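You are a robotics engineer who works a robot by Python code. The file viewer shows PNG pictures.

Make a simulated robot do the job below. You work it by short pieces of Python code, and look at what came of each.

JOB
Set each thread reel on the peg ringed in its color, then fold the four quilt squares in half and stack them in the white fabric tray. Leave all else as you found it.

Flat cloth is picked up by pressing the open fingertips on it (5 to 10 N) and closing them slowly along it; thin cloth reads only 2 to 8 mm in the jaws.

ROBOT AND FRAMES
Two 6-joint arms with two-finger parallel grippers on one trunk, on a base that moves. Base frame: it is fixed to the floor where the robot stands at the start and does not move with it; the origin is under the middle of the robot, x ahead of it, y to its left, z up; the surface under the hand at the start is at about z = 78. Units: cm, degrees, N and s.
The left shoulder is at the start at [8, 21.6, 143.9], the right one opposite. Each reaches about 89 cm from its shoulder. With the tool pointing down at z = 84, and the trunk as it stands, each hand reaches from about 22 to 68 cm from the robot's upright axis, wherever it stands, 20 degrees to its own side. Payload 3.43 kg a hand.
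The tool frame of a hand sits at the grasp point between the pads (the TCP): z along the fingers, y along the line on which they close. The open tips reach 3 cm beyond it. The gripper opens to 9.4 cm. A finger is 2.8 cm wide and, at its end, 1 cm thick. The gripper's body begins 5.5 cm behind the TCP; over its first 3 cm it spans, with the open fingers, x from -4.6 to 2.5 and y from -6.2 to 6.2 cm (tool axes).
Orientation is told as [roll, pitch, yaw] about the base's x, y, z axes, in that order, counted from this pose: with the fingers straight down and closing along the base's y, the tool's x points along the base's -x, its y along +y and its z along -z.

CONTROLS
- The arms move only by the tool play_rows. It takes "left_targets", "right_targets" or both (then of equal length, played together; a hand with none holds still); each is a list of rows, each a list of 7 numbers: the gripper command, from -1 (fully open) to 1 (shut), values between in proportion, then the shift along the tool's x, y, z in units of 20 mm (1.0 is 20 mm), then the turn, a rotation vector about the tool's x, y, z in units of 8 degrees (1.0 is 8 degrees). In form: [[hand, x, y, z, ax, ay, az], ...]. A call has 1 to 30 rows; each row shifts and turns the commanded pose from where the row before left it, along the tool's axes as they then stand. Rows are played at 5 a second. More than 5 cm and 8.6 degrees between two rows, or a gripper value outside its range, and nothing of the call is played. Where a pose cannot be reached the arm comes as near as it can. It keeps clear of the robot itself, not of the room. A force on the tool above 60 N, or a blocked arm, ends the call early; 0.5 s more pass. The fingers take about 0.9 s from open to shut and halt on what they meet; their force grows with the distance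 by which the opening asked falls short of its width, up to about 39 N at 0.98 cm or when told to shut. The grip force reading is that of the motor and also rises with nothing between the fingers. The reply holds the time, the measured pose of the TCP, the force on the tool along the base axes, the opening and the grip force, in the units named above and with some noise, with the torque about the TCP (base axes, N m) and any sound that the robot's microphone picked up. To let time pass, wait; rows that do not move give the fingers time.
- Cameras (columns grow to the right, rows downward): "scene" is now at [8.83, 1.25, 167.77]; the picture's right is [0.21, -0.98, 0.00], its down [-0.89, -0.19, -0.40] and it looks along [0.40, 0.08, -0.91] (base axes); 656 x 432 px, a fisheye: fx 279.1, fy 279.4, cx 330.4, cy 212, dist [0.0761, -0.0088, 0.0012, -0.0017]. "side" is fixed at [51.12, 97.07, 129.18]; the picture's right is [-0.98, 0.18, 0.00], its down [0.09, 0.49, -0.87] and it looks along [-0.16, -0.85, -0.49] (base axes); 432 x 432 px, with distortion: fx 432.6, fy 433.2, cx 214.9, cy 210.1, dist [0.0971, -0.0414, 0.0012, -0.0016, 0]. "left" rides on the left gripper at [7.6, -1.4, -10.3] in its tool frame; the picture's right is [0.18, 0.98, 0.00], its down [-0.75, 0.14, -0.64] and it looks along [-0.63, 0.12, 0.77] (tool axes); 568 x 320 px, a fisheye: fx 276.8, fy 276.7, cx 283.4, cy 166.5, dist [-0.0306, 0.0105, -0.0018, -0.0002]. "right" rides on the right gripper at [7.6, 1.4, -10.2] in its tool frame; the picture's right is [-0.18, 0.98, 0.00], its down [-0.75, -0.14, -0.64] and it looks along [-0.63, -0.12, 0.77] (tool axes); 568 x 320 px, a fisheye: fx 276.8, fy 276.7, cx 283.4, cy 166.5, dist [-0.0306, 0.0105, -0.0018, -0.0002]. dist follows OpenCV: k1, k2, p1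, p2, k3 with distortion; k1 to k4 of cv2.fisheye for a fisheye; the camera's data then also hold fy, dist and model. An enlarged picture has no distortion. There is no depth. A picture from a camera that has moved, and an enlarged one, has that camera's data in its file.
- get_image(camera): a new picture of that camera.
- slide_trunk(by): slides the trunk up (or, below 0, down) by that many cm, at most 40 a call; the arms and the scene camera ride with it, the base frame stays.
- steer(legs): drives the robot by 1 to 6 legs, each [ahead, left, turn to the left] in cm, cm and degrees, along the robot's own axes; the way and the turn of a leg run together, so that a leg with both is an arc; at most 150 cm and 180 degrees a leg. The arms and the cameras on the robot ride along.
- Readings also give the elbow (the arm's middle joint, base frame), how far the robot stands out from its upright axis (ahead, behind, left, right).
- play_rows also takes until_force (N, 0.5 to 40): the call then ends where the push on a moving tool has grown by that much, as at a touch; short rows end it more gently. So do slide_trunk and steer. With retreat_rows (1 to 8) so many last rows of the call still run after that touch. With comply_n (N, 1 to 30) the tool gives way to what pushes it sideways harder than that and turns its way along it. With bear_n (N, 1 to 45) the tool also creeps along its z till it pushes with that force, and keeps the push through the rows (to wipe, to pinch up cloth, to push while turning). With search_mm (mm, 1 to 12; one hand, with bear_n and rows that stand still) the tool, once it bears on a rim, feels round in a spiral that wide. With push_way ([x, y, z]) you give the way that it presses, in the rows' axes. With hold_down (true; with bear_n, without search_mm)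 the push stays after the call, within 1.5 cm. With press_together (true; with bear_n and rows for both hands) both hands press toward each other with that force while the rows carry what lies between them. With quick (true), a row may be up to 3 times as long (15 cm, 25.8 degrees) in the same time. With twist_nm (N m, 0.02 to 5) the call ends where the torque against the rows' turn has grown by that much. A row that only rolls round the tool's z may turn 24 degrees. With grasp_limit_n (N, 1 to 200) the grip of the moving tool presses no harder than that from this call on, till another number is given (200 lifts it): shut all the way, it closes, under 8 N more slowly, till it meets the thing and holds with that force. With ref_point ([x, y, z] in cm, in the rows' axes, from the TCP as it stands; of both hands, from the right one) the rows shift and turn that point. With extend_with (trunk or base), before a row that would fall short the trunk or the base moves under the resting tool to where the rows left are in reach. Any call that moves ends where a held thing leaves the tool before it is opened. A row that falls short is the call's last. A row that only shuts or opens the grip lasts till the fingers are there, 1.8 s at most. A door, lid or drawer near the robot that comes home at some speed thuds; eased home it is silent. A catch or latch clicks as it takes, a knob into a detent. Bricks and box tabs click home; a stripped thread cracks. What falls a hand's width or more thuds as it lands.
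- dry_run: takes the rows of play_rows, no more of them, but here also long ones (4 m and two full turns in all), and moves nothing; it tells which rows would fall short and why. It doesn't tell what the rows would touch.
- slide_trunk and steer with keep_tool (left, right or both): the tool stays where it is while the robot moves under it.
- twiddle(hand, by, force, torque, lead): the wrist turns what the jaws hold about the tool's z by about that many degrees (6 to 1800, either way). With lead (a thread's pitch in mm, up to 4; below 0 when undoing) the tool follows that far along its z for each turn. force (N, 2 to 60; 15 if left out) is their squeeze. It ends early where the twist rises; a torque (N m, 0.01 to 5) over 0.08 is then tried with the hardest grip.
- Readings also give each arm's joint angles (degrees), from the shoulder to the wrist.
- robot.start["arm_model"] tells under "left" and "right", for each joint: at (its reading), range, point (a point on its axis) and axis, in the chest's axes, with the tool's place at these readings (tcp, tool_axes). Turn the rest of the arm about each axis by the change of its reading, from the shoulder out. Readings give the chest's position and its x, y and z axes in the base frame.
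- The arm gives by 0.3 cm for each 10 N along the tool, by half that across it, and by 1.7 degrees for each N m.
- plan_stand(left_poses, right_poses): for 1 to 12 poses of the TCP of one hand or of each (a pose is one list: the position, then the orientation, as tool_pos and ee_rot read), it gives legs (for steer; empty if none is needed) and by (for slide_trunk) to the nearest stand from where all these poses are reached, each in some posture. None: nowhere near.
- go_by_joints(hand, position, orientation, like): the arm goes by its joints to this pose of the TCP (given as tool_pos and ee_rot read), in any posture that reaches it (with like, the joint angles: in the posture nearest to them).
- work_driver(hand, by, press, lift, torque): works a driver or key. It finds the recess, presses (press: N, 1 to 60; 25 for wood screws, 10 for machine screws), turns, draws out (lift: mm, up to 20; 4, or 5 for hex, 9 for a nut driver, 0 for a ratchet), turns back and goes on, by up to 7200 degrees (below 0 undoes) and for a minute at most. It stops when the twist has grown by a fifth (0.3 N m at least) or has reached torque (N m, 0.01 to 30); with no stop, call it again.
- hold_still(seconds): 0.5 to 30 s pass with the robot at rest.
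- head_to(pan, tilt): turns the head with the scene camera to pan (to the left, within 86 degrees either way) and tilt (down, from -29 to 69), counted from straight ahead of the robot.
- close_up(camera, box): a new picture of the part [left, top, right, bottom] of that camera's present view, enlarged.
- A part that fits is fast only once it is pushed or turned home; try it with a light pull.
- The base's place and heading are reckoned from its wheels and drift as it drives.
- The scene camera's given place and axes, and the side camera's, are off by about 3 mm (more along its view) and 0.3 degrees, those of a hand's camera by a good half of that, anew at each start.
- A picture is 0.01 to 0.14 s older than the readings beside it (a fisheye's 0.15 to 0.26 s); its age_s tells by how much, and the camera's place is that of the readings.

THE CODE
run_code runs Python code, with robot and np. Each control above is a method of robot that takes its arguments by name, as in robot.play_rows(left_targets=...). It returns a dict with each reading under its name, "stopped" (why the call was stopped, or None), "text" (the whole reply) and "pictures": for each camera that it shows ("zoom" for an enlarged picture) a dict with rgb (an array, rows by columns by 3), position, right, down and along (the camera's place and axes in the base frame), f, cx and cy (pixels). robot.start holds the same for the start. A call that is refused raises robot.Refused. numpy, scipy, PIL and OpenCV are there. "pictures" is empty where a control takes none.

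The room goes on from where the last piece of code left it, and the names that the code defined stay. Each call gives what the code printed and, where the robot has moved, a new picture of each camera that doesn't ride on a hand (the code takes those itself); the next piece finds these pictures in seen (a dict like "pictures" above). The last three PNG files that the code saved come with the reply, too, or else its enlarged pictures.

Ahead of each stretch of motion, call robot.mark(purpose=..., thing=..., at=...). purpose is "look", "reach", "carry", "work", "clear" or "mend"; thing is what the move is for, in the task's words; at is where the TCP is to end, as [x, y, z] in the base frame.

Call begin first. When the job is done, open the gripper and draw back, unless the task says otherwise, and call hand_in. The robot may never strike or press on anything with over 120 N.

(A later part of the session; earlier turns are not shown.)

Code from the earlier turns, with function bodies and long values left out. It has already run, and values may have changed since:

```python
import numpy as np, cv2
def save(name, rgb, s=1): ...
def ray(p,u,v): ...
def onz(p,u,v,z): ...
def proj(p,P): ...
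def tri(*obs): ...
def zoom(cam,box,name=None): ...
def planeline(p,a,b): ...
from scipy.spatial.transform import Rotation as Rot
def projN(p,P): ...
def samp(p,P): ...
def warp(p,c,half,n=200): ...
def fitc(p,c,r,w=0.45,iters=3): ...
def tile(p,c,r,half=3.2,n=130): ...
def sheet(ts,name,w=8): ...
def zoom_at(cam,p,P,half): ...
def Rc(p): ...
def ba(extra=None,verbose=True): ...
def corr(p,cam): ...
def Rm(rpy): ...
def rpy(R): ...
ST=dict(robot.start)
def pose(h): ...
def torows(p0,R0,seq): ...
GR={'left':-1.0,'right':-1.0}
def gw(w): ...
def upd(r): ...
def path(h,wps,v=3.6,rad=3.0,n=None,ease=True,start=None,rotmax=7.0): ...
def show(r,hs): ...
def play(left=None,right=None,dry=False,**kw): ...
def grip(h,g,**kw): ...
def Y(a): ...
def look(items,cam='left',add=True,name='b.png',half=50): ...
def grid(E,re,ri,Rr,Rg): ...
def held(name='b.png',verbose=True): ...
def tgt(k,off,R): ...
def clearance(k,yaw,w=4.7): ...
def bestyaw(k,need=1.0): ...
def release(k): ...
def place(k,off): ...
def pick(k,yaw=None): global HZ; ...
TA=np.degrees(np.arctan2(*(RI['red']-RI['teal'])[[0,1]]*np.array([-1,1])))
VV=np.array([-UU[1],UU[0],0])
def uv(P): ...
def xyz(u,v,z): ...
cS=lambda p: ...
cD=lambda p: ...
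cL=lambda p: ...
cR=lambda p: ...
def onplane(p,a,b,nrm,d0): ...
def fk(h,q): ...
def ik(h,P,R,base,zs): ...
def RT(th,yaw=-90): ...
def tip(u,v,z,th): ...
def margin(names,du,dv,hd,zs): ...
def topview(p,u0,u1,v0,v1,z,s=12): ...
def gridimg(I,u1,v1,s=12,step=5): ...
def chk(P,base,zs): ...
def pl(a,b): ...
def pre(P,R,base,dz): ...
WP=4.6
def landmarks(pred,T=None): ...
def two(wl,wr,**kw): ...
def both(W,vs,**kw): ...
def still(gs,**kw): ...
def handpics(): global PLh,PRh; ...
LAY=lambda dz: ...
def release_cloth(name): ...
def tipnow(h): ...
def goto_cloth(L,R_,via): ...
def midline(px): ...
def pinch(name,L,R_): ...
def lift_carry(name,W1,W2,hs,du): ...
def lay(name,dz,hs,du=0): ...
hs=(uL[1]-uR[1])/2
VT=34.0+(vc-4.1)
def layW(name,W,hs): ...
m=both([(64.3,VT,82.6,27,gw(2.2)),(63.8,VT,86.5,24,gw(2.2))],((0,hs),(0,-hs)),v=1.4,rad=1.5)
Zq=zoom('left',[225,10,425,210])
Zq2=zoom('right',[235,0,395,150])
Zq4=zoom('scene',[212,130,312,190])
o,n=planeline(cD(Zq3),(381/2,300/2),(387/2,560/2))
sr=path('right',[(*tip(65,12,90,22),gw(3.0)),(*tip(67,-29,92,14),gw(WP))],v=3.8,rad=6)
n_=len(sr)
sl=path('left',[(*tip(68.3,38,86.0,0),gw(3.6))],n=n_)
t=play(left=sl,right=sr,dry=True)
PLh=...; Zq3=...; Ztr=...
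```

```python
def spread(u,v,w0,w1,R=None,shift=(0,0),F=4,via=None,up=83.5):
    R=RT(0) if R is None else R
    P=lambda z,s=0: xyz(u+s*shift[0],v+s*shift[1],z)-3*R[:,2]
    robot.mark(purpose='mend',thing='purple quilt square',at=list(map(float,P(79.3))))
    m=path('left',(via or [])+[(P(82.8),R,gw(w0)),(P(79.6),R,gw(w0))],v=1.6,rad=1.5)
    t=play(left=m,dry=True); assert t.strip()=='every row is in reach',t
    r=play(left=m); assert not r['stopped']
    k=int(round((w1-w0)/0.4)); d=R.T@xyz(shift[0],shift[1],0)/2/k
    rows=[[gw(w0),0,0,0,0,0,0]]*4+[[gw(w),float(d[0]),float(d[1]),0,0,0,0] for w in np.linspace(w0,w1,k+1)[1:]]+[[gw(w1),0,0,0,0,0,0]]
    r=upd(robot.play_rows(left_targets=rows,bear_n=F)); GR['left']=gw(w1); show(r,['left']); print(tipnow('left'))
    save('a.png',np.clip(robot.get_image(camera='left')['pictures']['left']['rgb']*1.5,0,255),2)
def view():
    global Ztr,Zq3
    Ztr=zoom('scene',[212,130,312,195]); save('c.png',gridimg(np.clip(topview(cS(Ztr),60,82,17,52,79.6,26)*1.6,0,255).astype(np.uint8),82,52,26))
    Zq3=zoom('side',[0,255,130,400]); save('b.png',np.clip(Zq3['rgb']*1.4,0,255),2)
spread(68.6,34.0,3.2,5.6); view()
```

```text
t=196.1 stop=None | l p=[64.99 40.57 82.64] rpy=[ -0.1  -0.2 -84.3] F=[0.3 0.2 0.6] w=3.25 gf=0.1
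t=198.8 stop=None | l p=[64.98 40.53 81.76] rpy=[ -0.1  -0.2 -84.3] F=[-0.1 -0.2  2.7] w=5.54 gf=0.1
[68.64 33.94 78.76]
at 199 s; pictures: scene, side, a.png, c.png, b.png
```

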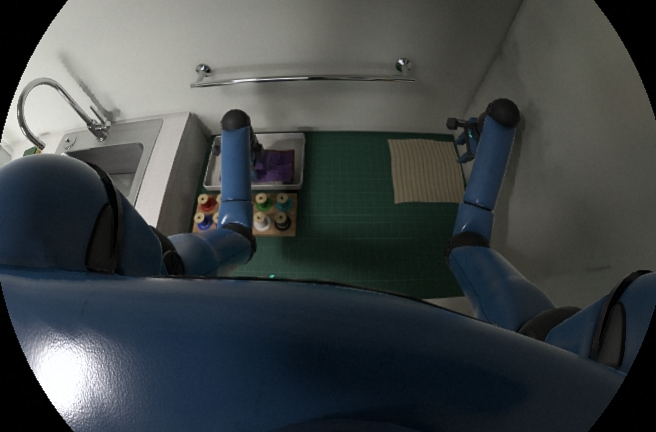

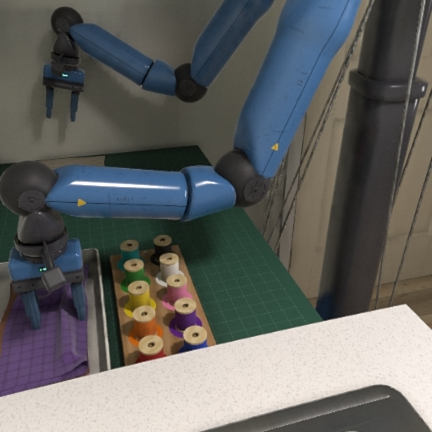

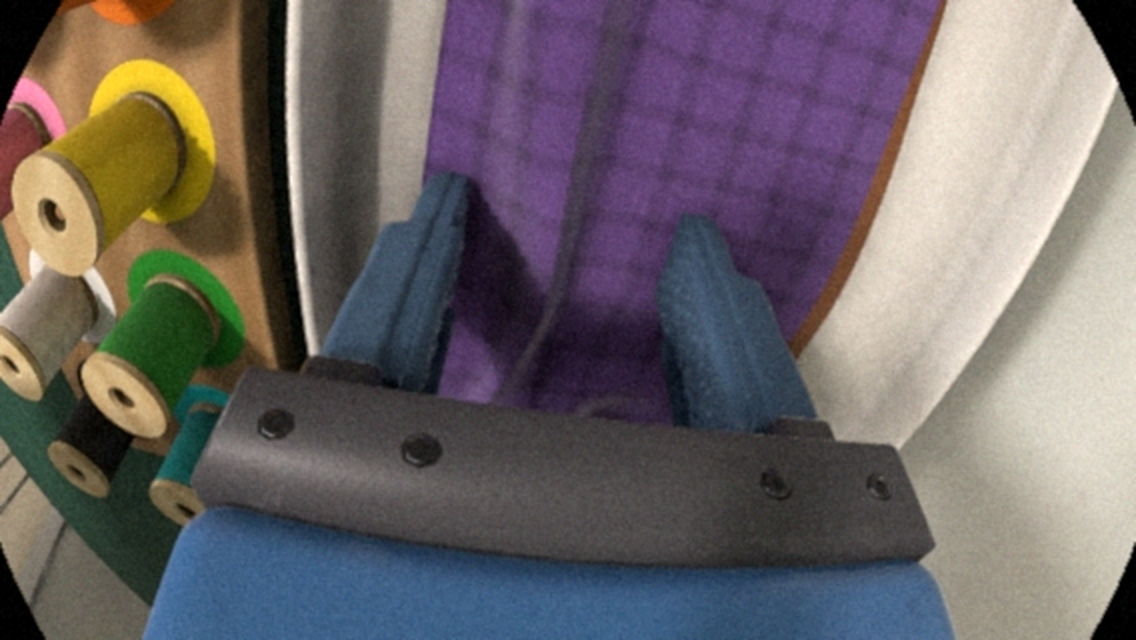

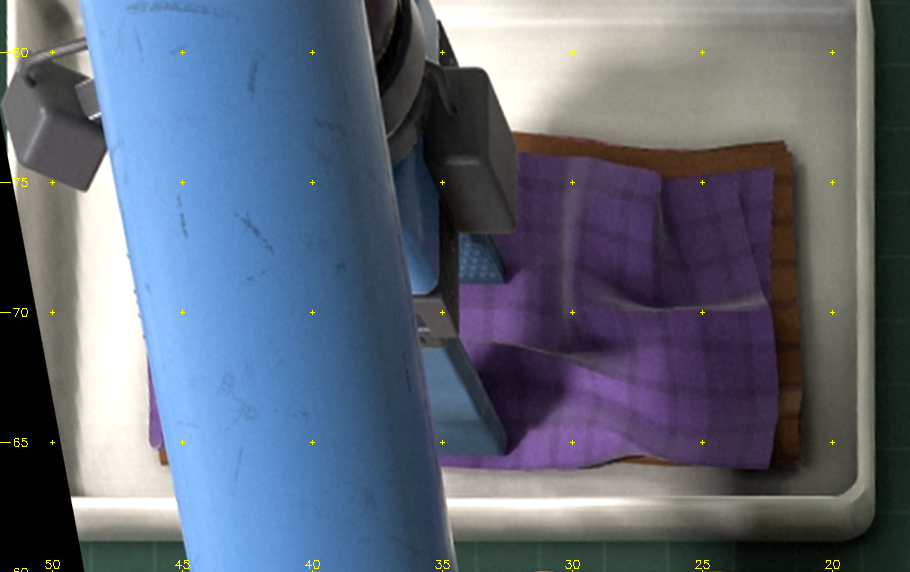

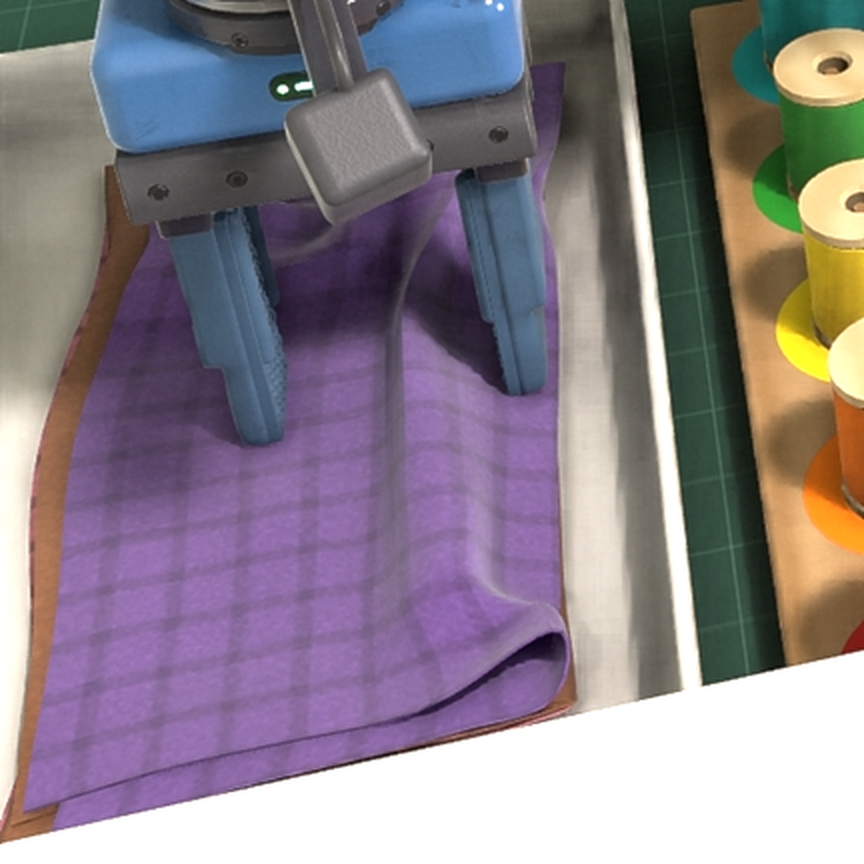

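```python
R=pose('left')[1]; d=R.T@xyz(0.5,0,0)/2/2
rows=[[gw(5.6),0,0,0,0,0,0]]+[[gw(w),float(d[0]),float(d[1]),0,0,0,0] for w in(6.1,6.6)]+[[gw(6.6),0,0,0,0,0,0]]*2
r=upd(robot.play_rows(left_targets=rows,bear_n=4.5)); GR['left']=gw(6.6); show(r,['left'])
u,v,z=tipnow('left'); Rv=Y(TA-35)
robot.mark(purpose='mend',thing='purple quilt square',at=list(map(float,xyz(72,28,87))))
play(left=path('left',[(*tip(u,v,82.5,0),None),(xyz(72,28,87),Rv,gw(4.2))],v=2,rad=1.5))
view(); save('a.png',np.clip(robot.get_image(camera='left')['pictures']['left']['rgb']*1.5,0,255),2)
```

```text
t=200.0 stop=None | l p=[65.39 40.55 81.71] rpy=[  0.2  -0.1 -84.3] F=[-0.6 -0.3  2.9] w=6.63 gf=0.0
t=202.5 stop=None | l p=[69.03 35.01 86.76] rpy=[ -0.1   0.5 -29.3] F=[-0.4  0.4 -2.3] w=4.34 gf=0.1
at 203 s; pictures: scene, side, c.png, b.png, a.png
```

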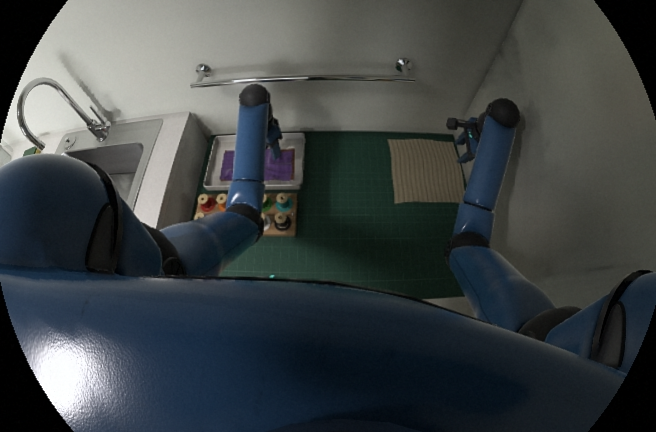

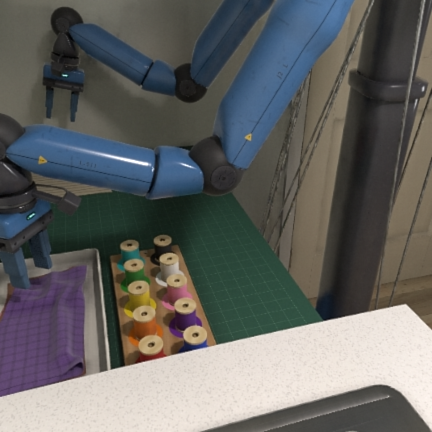

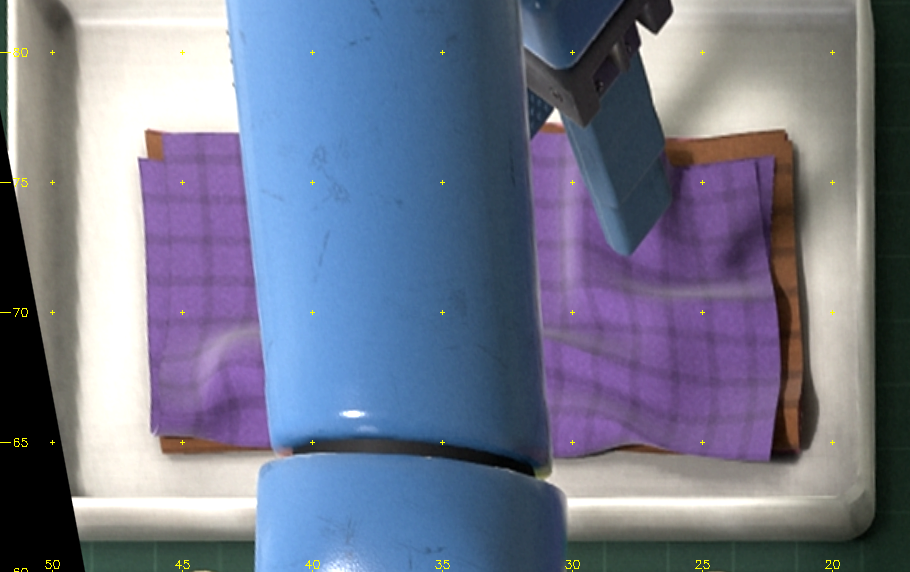

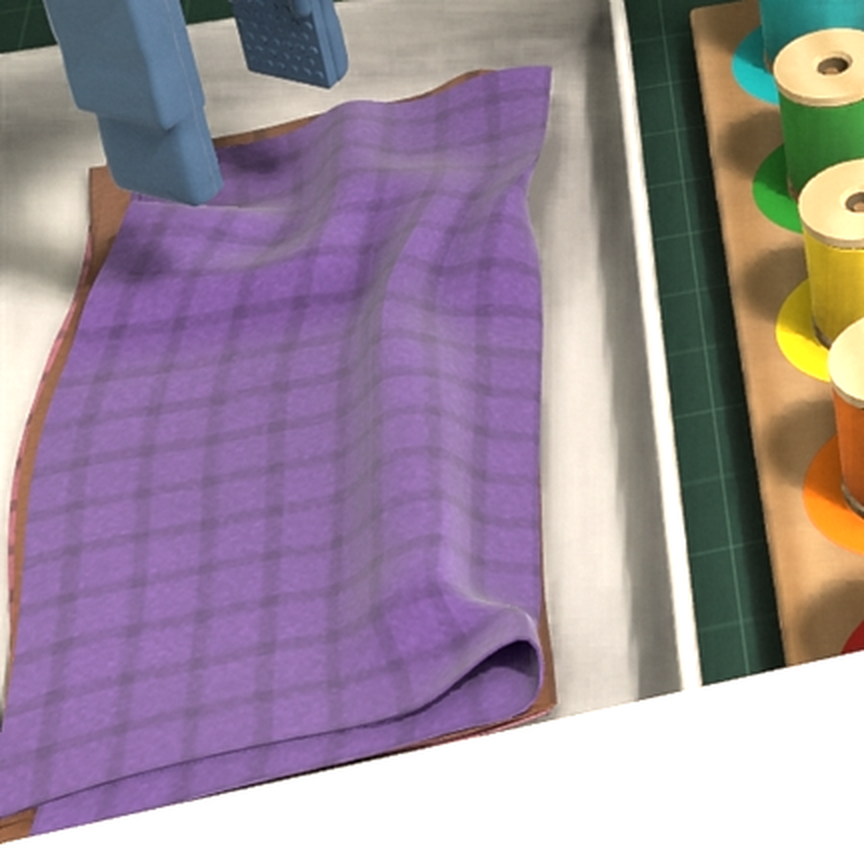

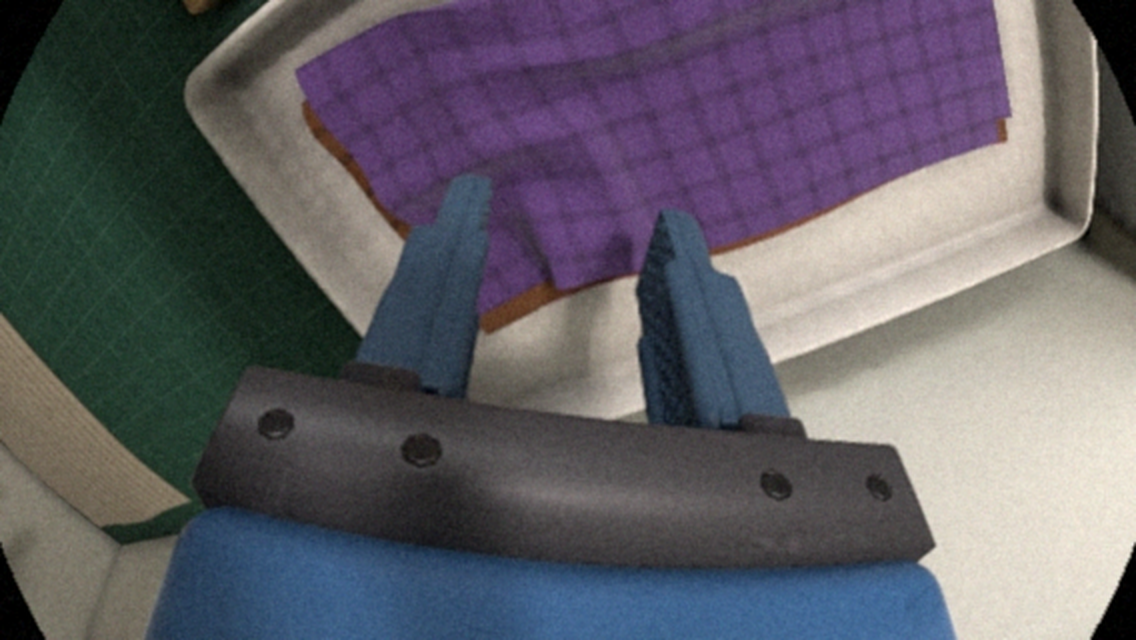

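```python
Rs=Rot.from_rotvec(-VV*np.radians(4)).as_matrix()@Y(TA)
def spread2(u,v,w0,w1,R,shift,F=4.5):
    P=lambda z: xyz(u,v,z)-3*R[:,2]
    robot.mark(purpose='mend',thing='purple quilt square',at=list(map(float,P(78.9))))
    m=path('left',[(P(81.6),R,gw(w0)),(P(79.05),R,gw(w0))],v=1.6,rad=1.0)
    t=play(left=m,dry=True); assert t.strip()=='every row is in reach',t
    r=play(left=m); assert not r['stopped']
    k=int(round((w1-w0)/0.45)); d=R.T@xyz(shift[0],shift[1],0)/2/k
    rows=[[gw(w0),0,0,0,0,0,0]]*3+[[gw(w),float(d[0]),float(d[1]),0,0,0,0] for w in np.linspace(w0,w1,k+1)[1:]]+[[gw(w1),0,0,0,0,0,0]]*2
    r=upd(robot.play_rows(left_targets=rows,bear_n=F)); GR['left']=gw(w1); show(r,['left']); print(tipnow('left'))
spread2(73.8,27.2,4.8,6.2,Rs,(0,-0.7))
view(); save('a.png',np.clip(robot.get_image(camera='left')['pictures']['left']['rgb']*1.5,0,255),2)
```

```text
t=204.5 stop=None | l p=[70.59 34.28 82.03] rpy=[ 0.  -3.8  5.6] F=[ 0.8 -1.  -0.3] w=4.73 gf=0.0
t=206.2 stop=None | l p=[70.68 33.64 81.84] rpy=[-0.3 -4.   5.5] F=[0.6 1.5 4.6] w=6.19 gf=0.0
[73.85 26.52 78.85]
at 206 s; pictures: scene, side, c.png, b.png, a.png
```

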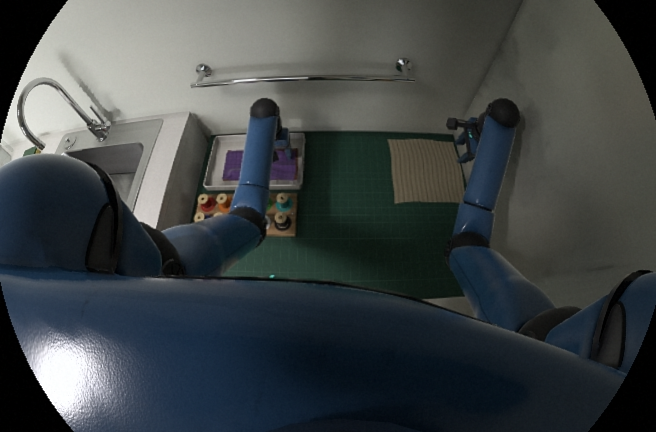

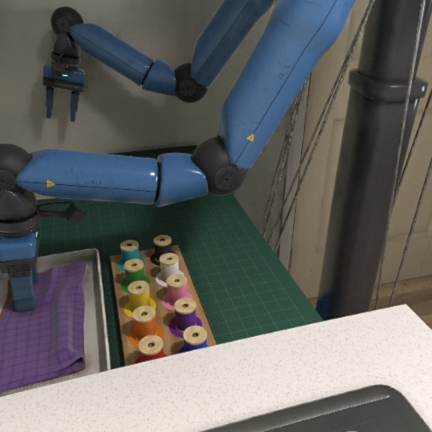

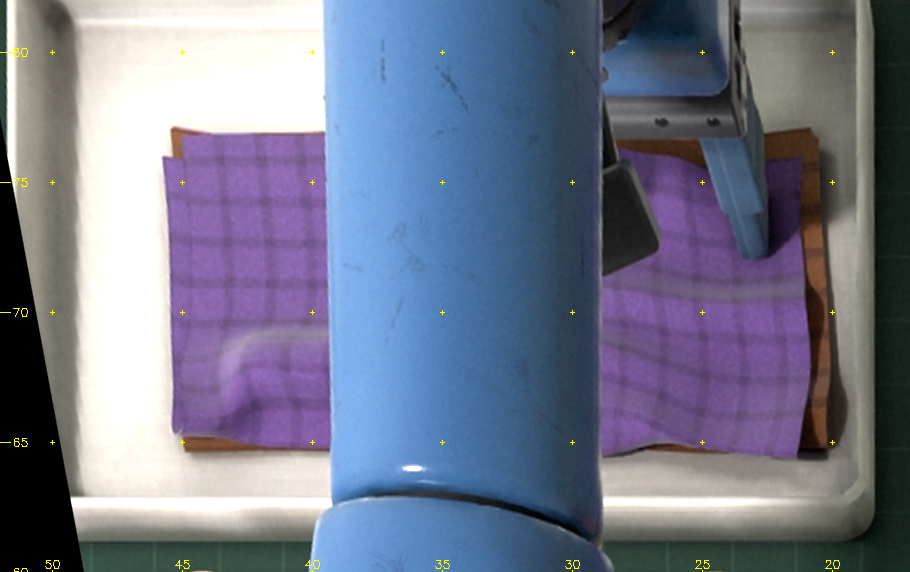

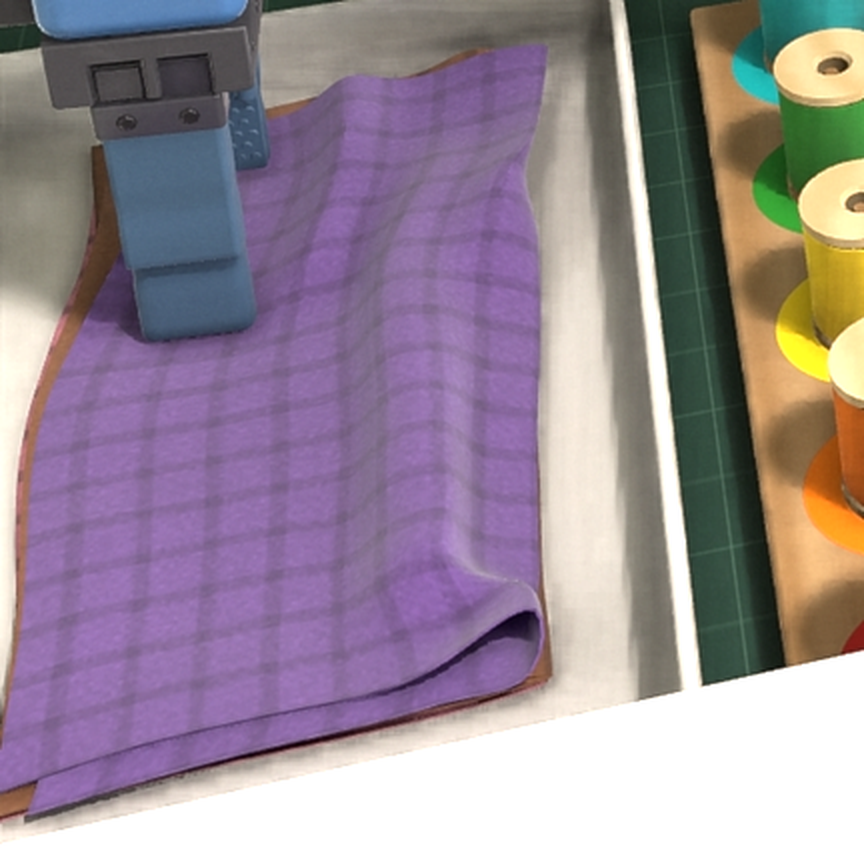

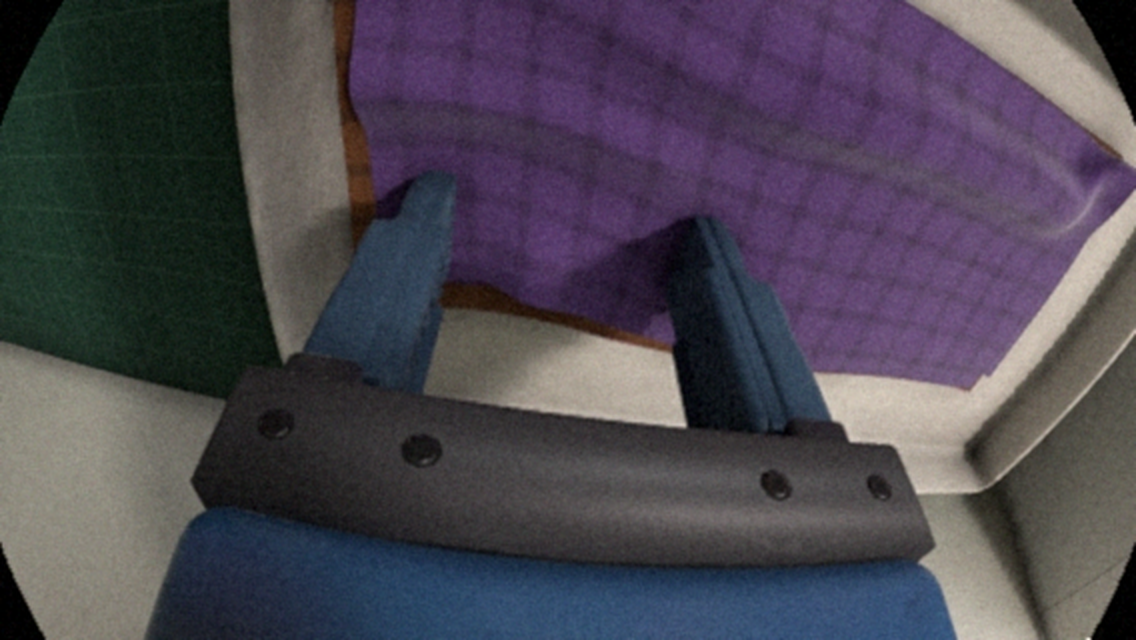

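```python
p,R=pose('left')
robot.mark(purpose='reach',thing='beige quilt square',at=list(map(float,tip(69.55,-13.3,80,0)[0])))
m=path('left',[(p+np.array([-0.5,0,4.0]),R,None),(xyz(69,17,89),Rot.from_rotvec(-VV*np.radians(8)).as_matrix()@Y(TA-20),gw(5.5)),(*tip(67,-11.6,92,14),gw(WP))],v=3.4,rad=2.0)
t=play(left=m,dry=True); assert t.strip()=='every row is in reach',t
play(left=m)
r=upd(robot.slide_trunk(by=-8)); show(r,['left','right']); print(r['chest position'],uv(r['left_elbow']),uv(r['right_elbow']))
GL,GRt=(69.55,-13.3),(69.6,-30.3)
m=two([(*tip(*GL,80.0,0),gw(WP))],[(*tip(*GRt,80.0,0),gw(WP))],v=2.0,rotmax=4)
t=play(**m,dry=True); print(t)
if t.strip()=='every row is in reach':
    play(**m); handpics()
    Ztr=zoom('scene',[190,105,320,200],'b.png'); save('c.png',gridimg(np.clip(topview(cS(Ztr),60,84,17,52,79.4,26)*1.5,0,255).astype(np.uint8),84,52,26))
```

```text
t=209.9 stop=None | l p=[67.1  -5.15 94.67] rpy=[ 14.    0.2 -84.2] F=[-0.9  0.2 -1.8] w=4.73 gf=0.1
t=211.4 stop=None | l p=[67.09 -5.13 86.68] rpy=[ 14.    0.  -84.1] F=[ 0.1 -0.9 -0.1] w=4.73 gf=0.1 | r p=[ 68.76 -22.41  87.27] rpy=[ 13.9   0.  -84.3] F=[1.1 1.2 0.8] w=4.71 gf=0.0
[9.97, 10.92, 123.87] [40.45 10.78 97.6 ] [ 33.84 -19.62  93.9 ]
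every row is in reach
t=213.0 stop=None | l p=[70.53 -6.39 83.04] rpy=[  0.2   0.  -84.6] F=[ 0.  -0.5 -1.6] w=4.73 gf=0.0 | r p=[ 72.18 -23.28  82.95] rpy=[  0.   -0.2 -84.4] F=[ 2.5 -1.7  3. ] w=4.71 gf=0.1
at 213 s; pictures: scene, side, a.png, b.png, c.png
```

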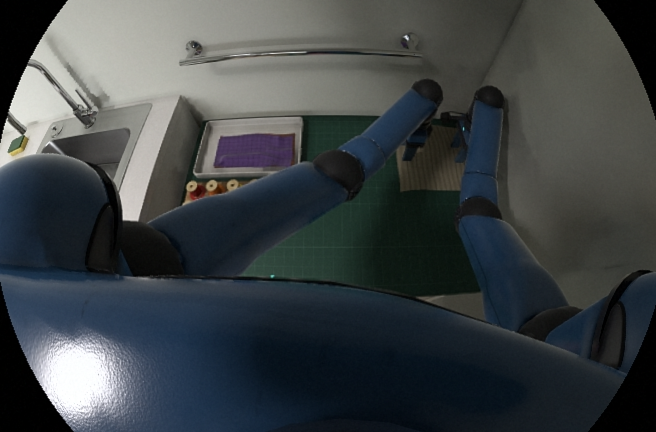

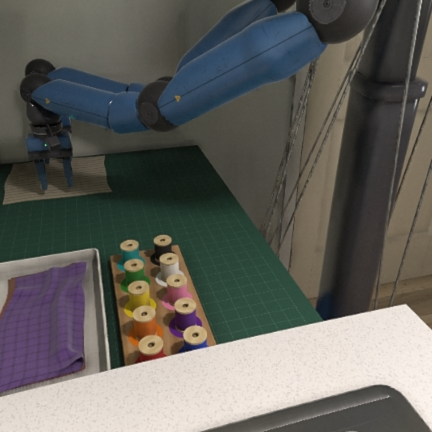

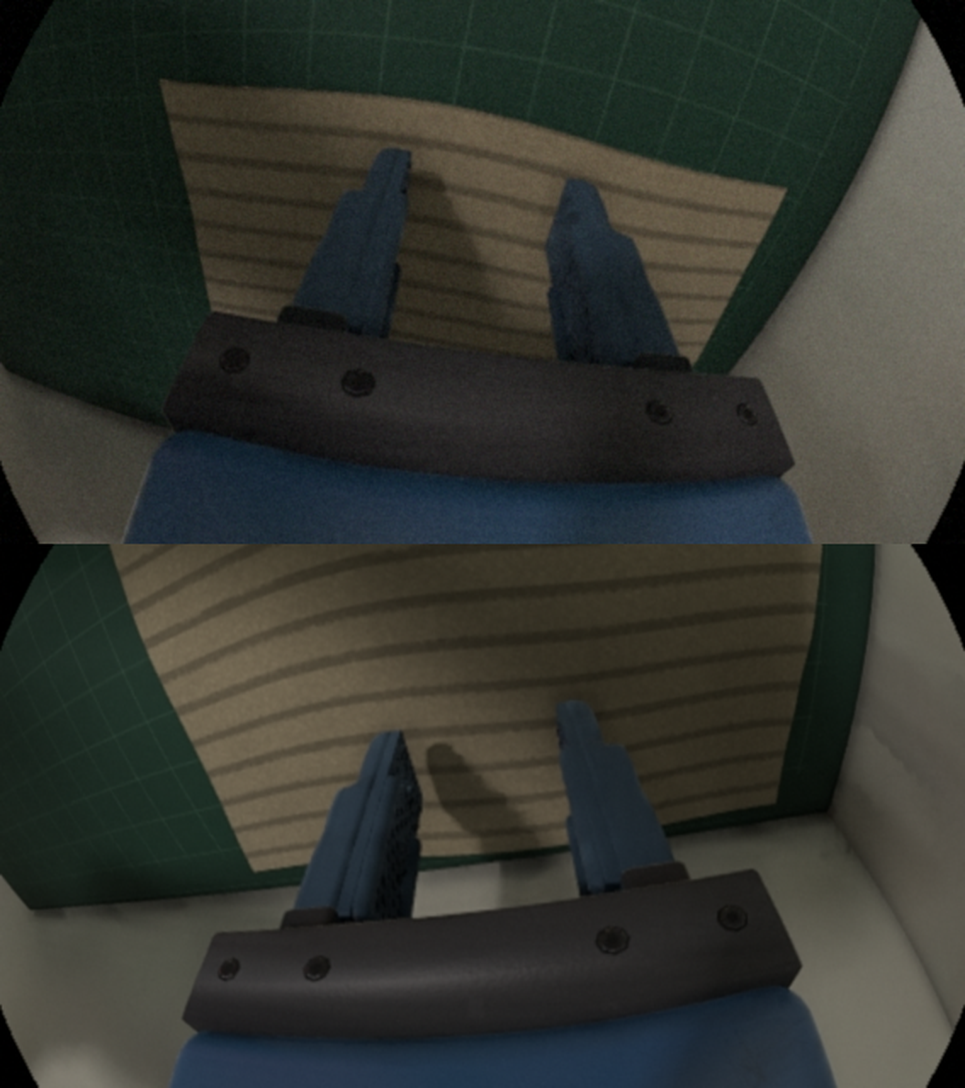

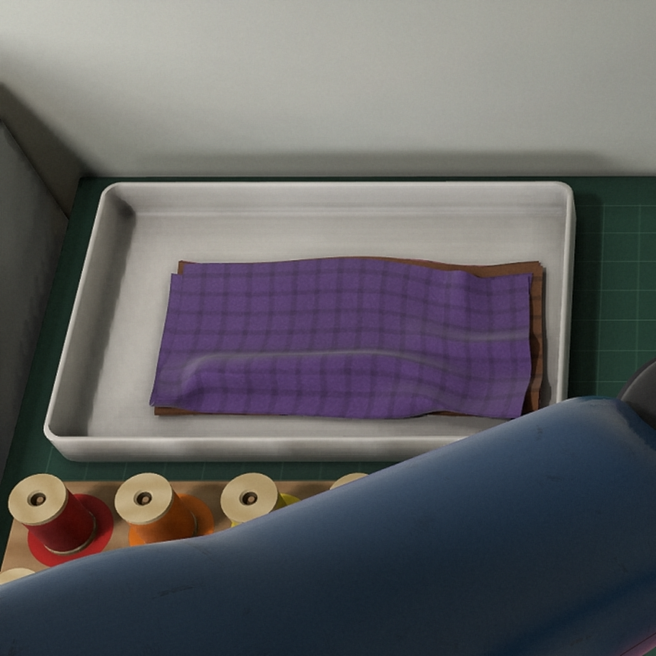

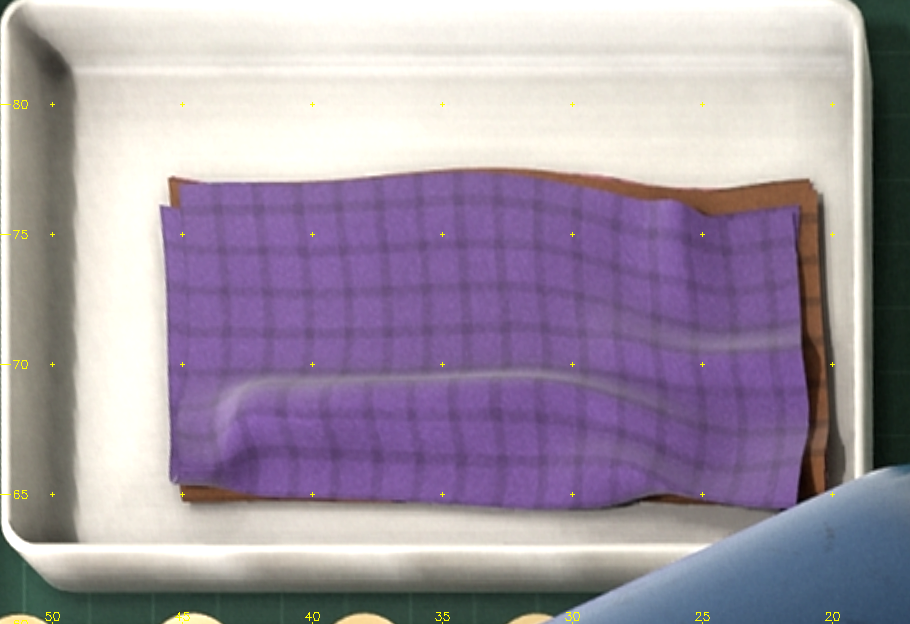

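```python
f=midline([(160,79),(787,188),(253,872-544),(777,802-544)]); print(f(GL[1]),f(GRt[1]))
assert abs(f(GL[1])-GL[0])<0.6 and abs(f(GRt[1])-GRt[0])<0.6
GL=((f(GL[1])+GL[0])/2,GL[1]); GRt=((f(GRt[1])+GRt[0])/2,GRt[1])
pinch('beige',GL,GRt); print(tipnow('left'),tipnow('right'))
Zq=zoom('left',[215,30,365,150],'b.png')
```

```text
[[56.917264723244934, -10.645362992392515], [82.27011350709923, -10.873461592863148], [56.862757644497464, -35.61634556071577], [82.49120292777992, -35.822678656817075]]
69.60216698692136 69.6588955223384
t=214.3 stop=None | l p=[70.54 -6.4  81.12] rpy=[  0.    0.2 -84.2] F=[0.1 0.2 0.5] w=4.42 gf=0.6 | r p=[ 72.34 -23.32  81.2 ] rpy=[  0.   -0.2 -84.4] F=[ 3.  -0.5  2.8] w=4.71 gf=0.0
t=219.9 stop=None | l p=[70.45 -6.41 81.09] rpy=[  0.2   0.  -84.3] F=[-1.1  1.5  9.4] w=0.21 gf=39.1 | r p=[ 72.29 -23.26  81.11] rpy=[  0.4  -0.3 -84.4] F=[ 4.1 -1.   9.1] w=0.18 gf=38.7
[ 69.49 -13.3   78.09] [ 69.68 -30.27  78.11]
at 220 s; pictures: scene, side, a.png, b.png
```

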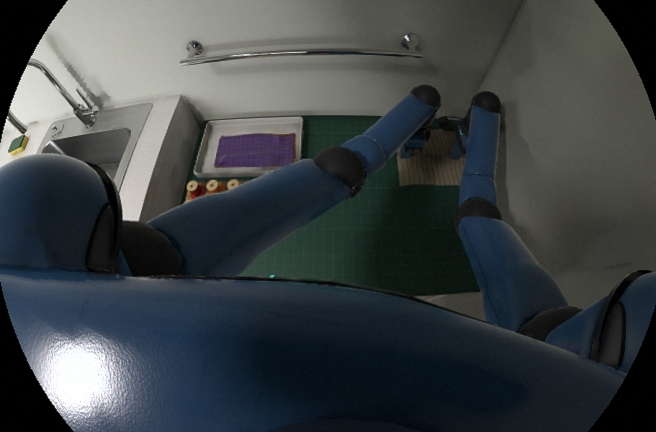

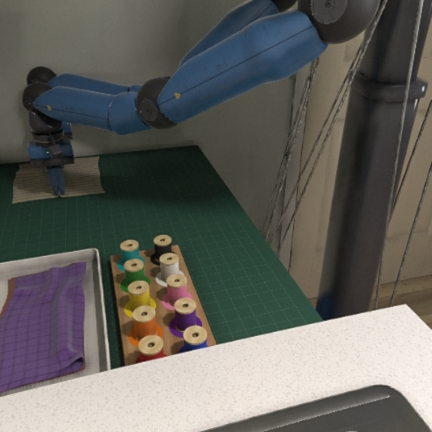

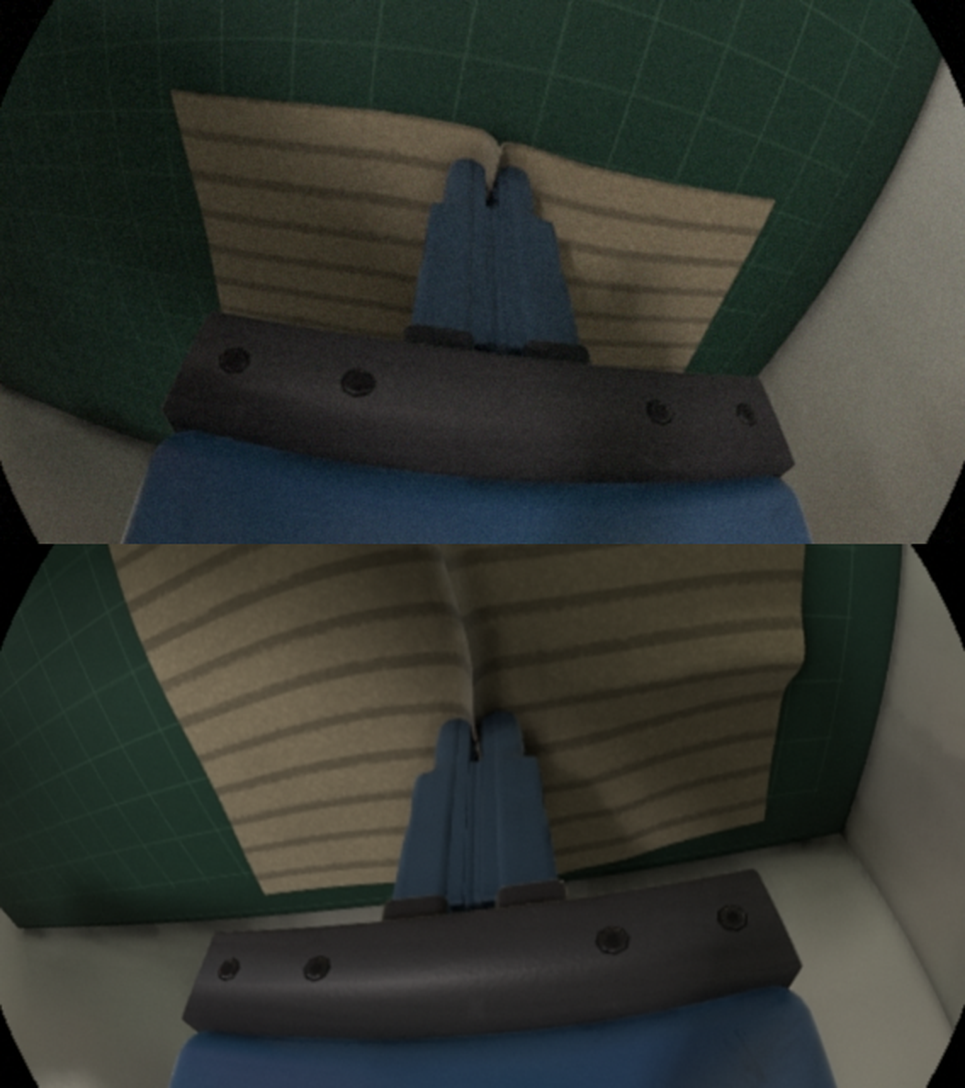

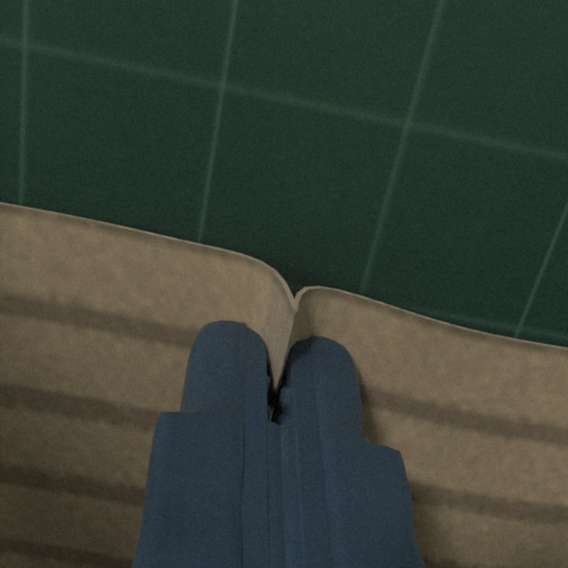

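```python
uL,uR=tipnow('left'),tipnow('right'); uc,vc=(uL+uR)[:2]/2; hs=(uL[1]-uR[1])/2; du=(uL[0]-uR[0])/2; print(uc,vc,hs,du)
VT=33.2+(vc+23.2); print(VT)
m=both([(uc,vc,82,3,1.0),(uc+1.5,vc+1.5,89,17,1.0),(uc+1.5,vc+7,93.5,25,1.0)],((du,hs),(-du,-hs)),v=1.6,rotmax=3.5)
t=play(**m,dry=True); assert t.strip()=='every row is in reach',t
robot.mark(purpose='work',thing='beige quilt square',at=list(map(float,m['left'][-1][0])))
play(**m); handpics(); Zs=zoom('side',[0,90,130,240],'b.png')
BASE=tuple(ST['robot x, y, heading']); chk([(71,5,94.5,28),(73,22,94.5,33),(76,VT,94.5,36),(78.6,VT,92,37),(77,VT,90,35),(66.6,VT,80.8,22)],BASE,123.9)
```

```text
69.5830098991681 -21.782700324269662 8.482493621949288 -0.09308199252269134
34.61729967573034
t=223.0 stop=None | l p=[70.11  0.59 95.62] rpy=[ 24.7   0.2 -84.2] F=[-0.9 -1.8 -0.5] w=0.21 gf=39.3 | r p=[ 72.03 -16.4   95.72] rpy=[ 24.4   0.5 -84.1] F=[0.4 0.8 1.2] w=0.18 gf=39.2
[71.   5.  94.5 28. ] | l d=40.9 q1=-11 q4=119 q6=116 el=[40. 22. 92.] | r d=47.4 q1=23 q4=105 q6=109 el=[36. -8. 95.]
[73.  22.  94.5 33. ] | l d=38.2 q1=14 q4=125 q6=111 el=[38. 30. 91.] | r d=53.7 q1=42 q4=89 q6=98 el=[36. -0. 98.]
[76.   34.62 94.5  36.  ] | l d=42.6 q1=32 q4=116 q6=104 el=[40. 35. 92.] | r d=62.4 q1=51 q4=61 q6=84 el=[ 38.   7. 105.]
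[78.6  34.62 92.   37.  ] | l d=45.4 q1=31 q4=110 q6=97 el=[40. 35. 92.] | r d=64.7 q1=50 q4=51 q6=75 el=[ 39.   7. 106.]
[77.   34.62 90.   35.  ] | l d=45.0 q1=31 q4=110 q6=97 el=[39. 35. 91.] | r d=64.3 q1=50 q4=53 q6=77 el=[ 39.   6. 105.]
[66.6  34.62 80.8  22.  ] | l d=42.9 q1=34 q4=115 q6=102 el=[31. 33. 88.] | r d=62.0 q1=54 q4=63 q6=87 el=[34.  5. 99.]
at 224 s; pictures: scene, side, a.png, b.png
```

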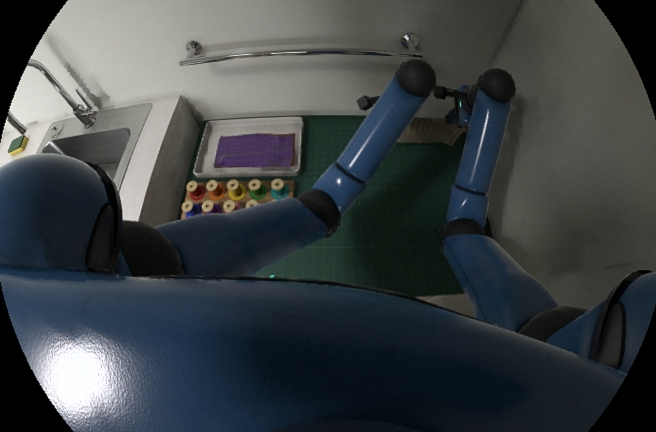

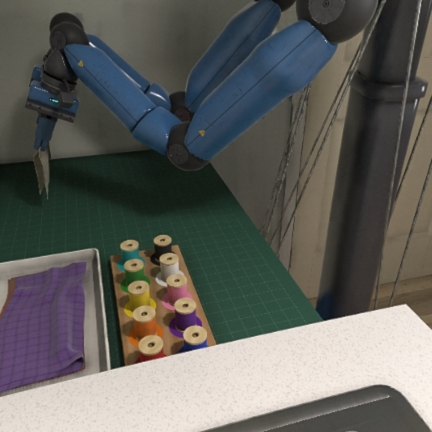

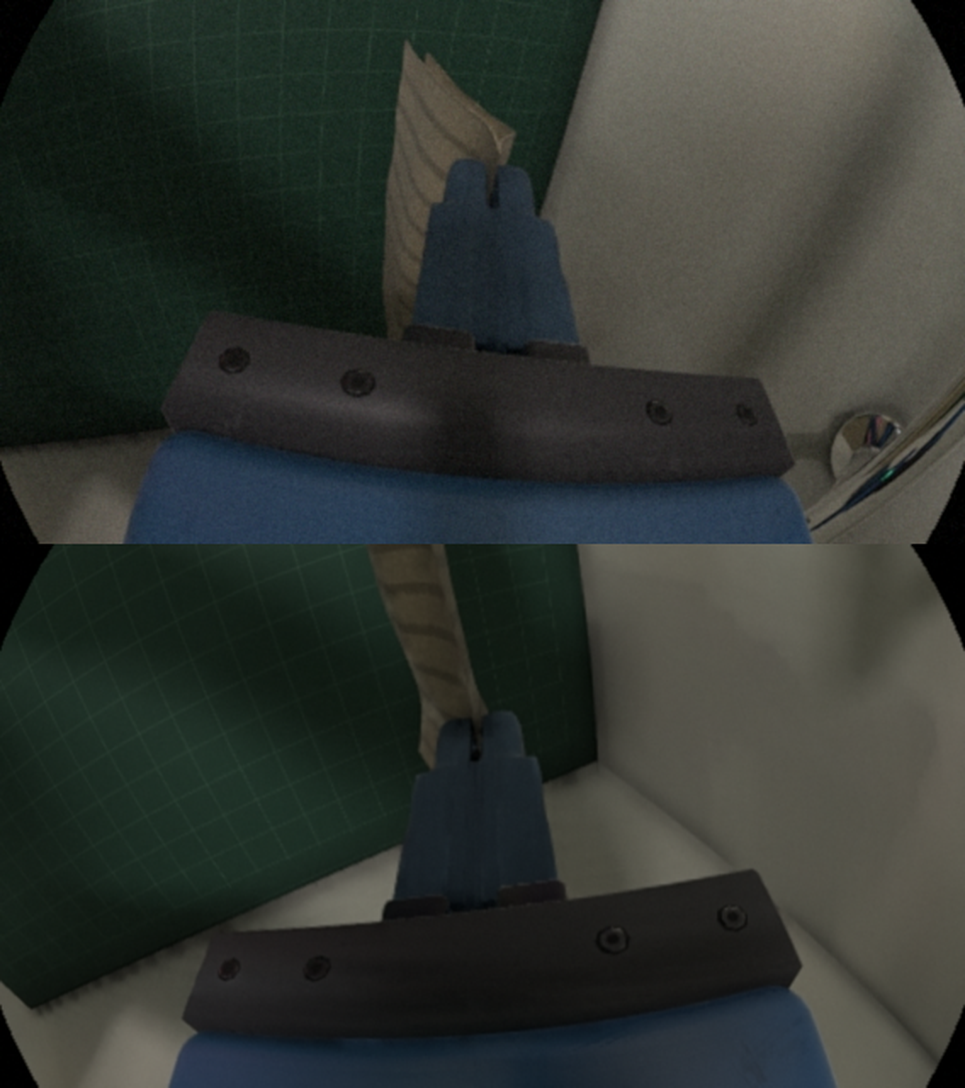

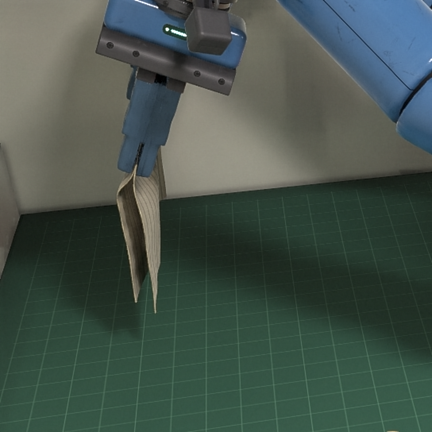

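```python
for a,b in[((407,40),(155,313)),((428,52),(135,302))]:
    P,e=tri((cL(PLh),a[0]/1.7,a[1]/1.7),(cD(Zs),*b)); print(uv(P)-tipnow('left'),e)
m=both([(72.5,4,94.6,33,1.0),(74,21,94.8,36,1.0),(76,VT,94.6,39,1.0),(78.4,VT,92.6,40,1.0)],((0,hs),(0,-hs)),v=2.8,rad=6)
t=play(**m,dry=True); assert t.strip()=='every row is in reach',t
robot.mark(purpose='carry',thing='beige quilt square',at=list(map(float,m['left'][-1][0])))
play(**m); handpics(); Ztr=zoom('scene',[170,75,320,195],'b.png')
```

```text
[  0.34   2.72 -11.02] [0.11, 0.11]
[  1.46   2.3  -10.14] [0.13, 0.13]
t=228.2 stop=None | l p=[72.13 50.41 94.85] rpy=[ 40.1  -0.1 -84.5] F=[-1.7 -0.7  1.3] w=0.21 gf=39.8 | r p=[73.75 33.5  94.71] rpy=[ 40.1  -0.3 -84.7] F=[2.3 1.3 0.1] w=0.18 gf=38.9
at 229 s; pictures: scene, side, a.png, b.png
```

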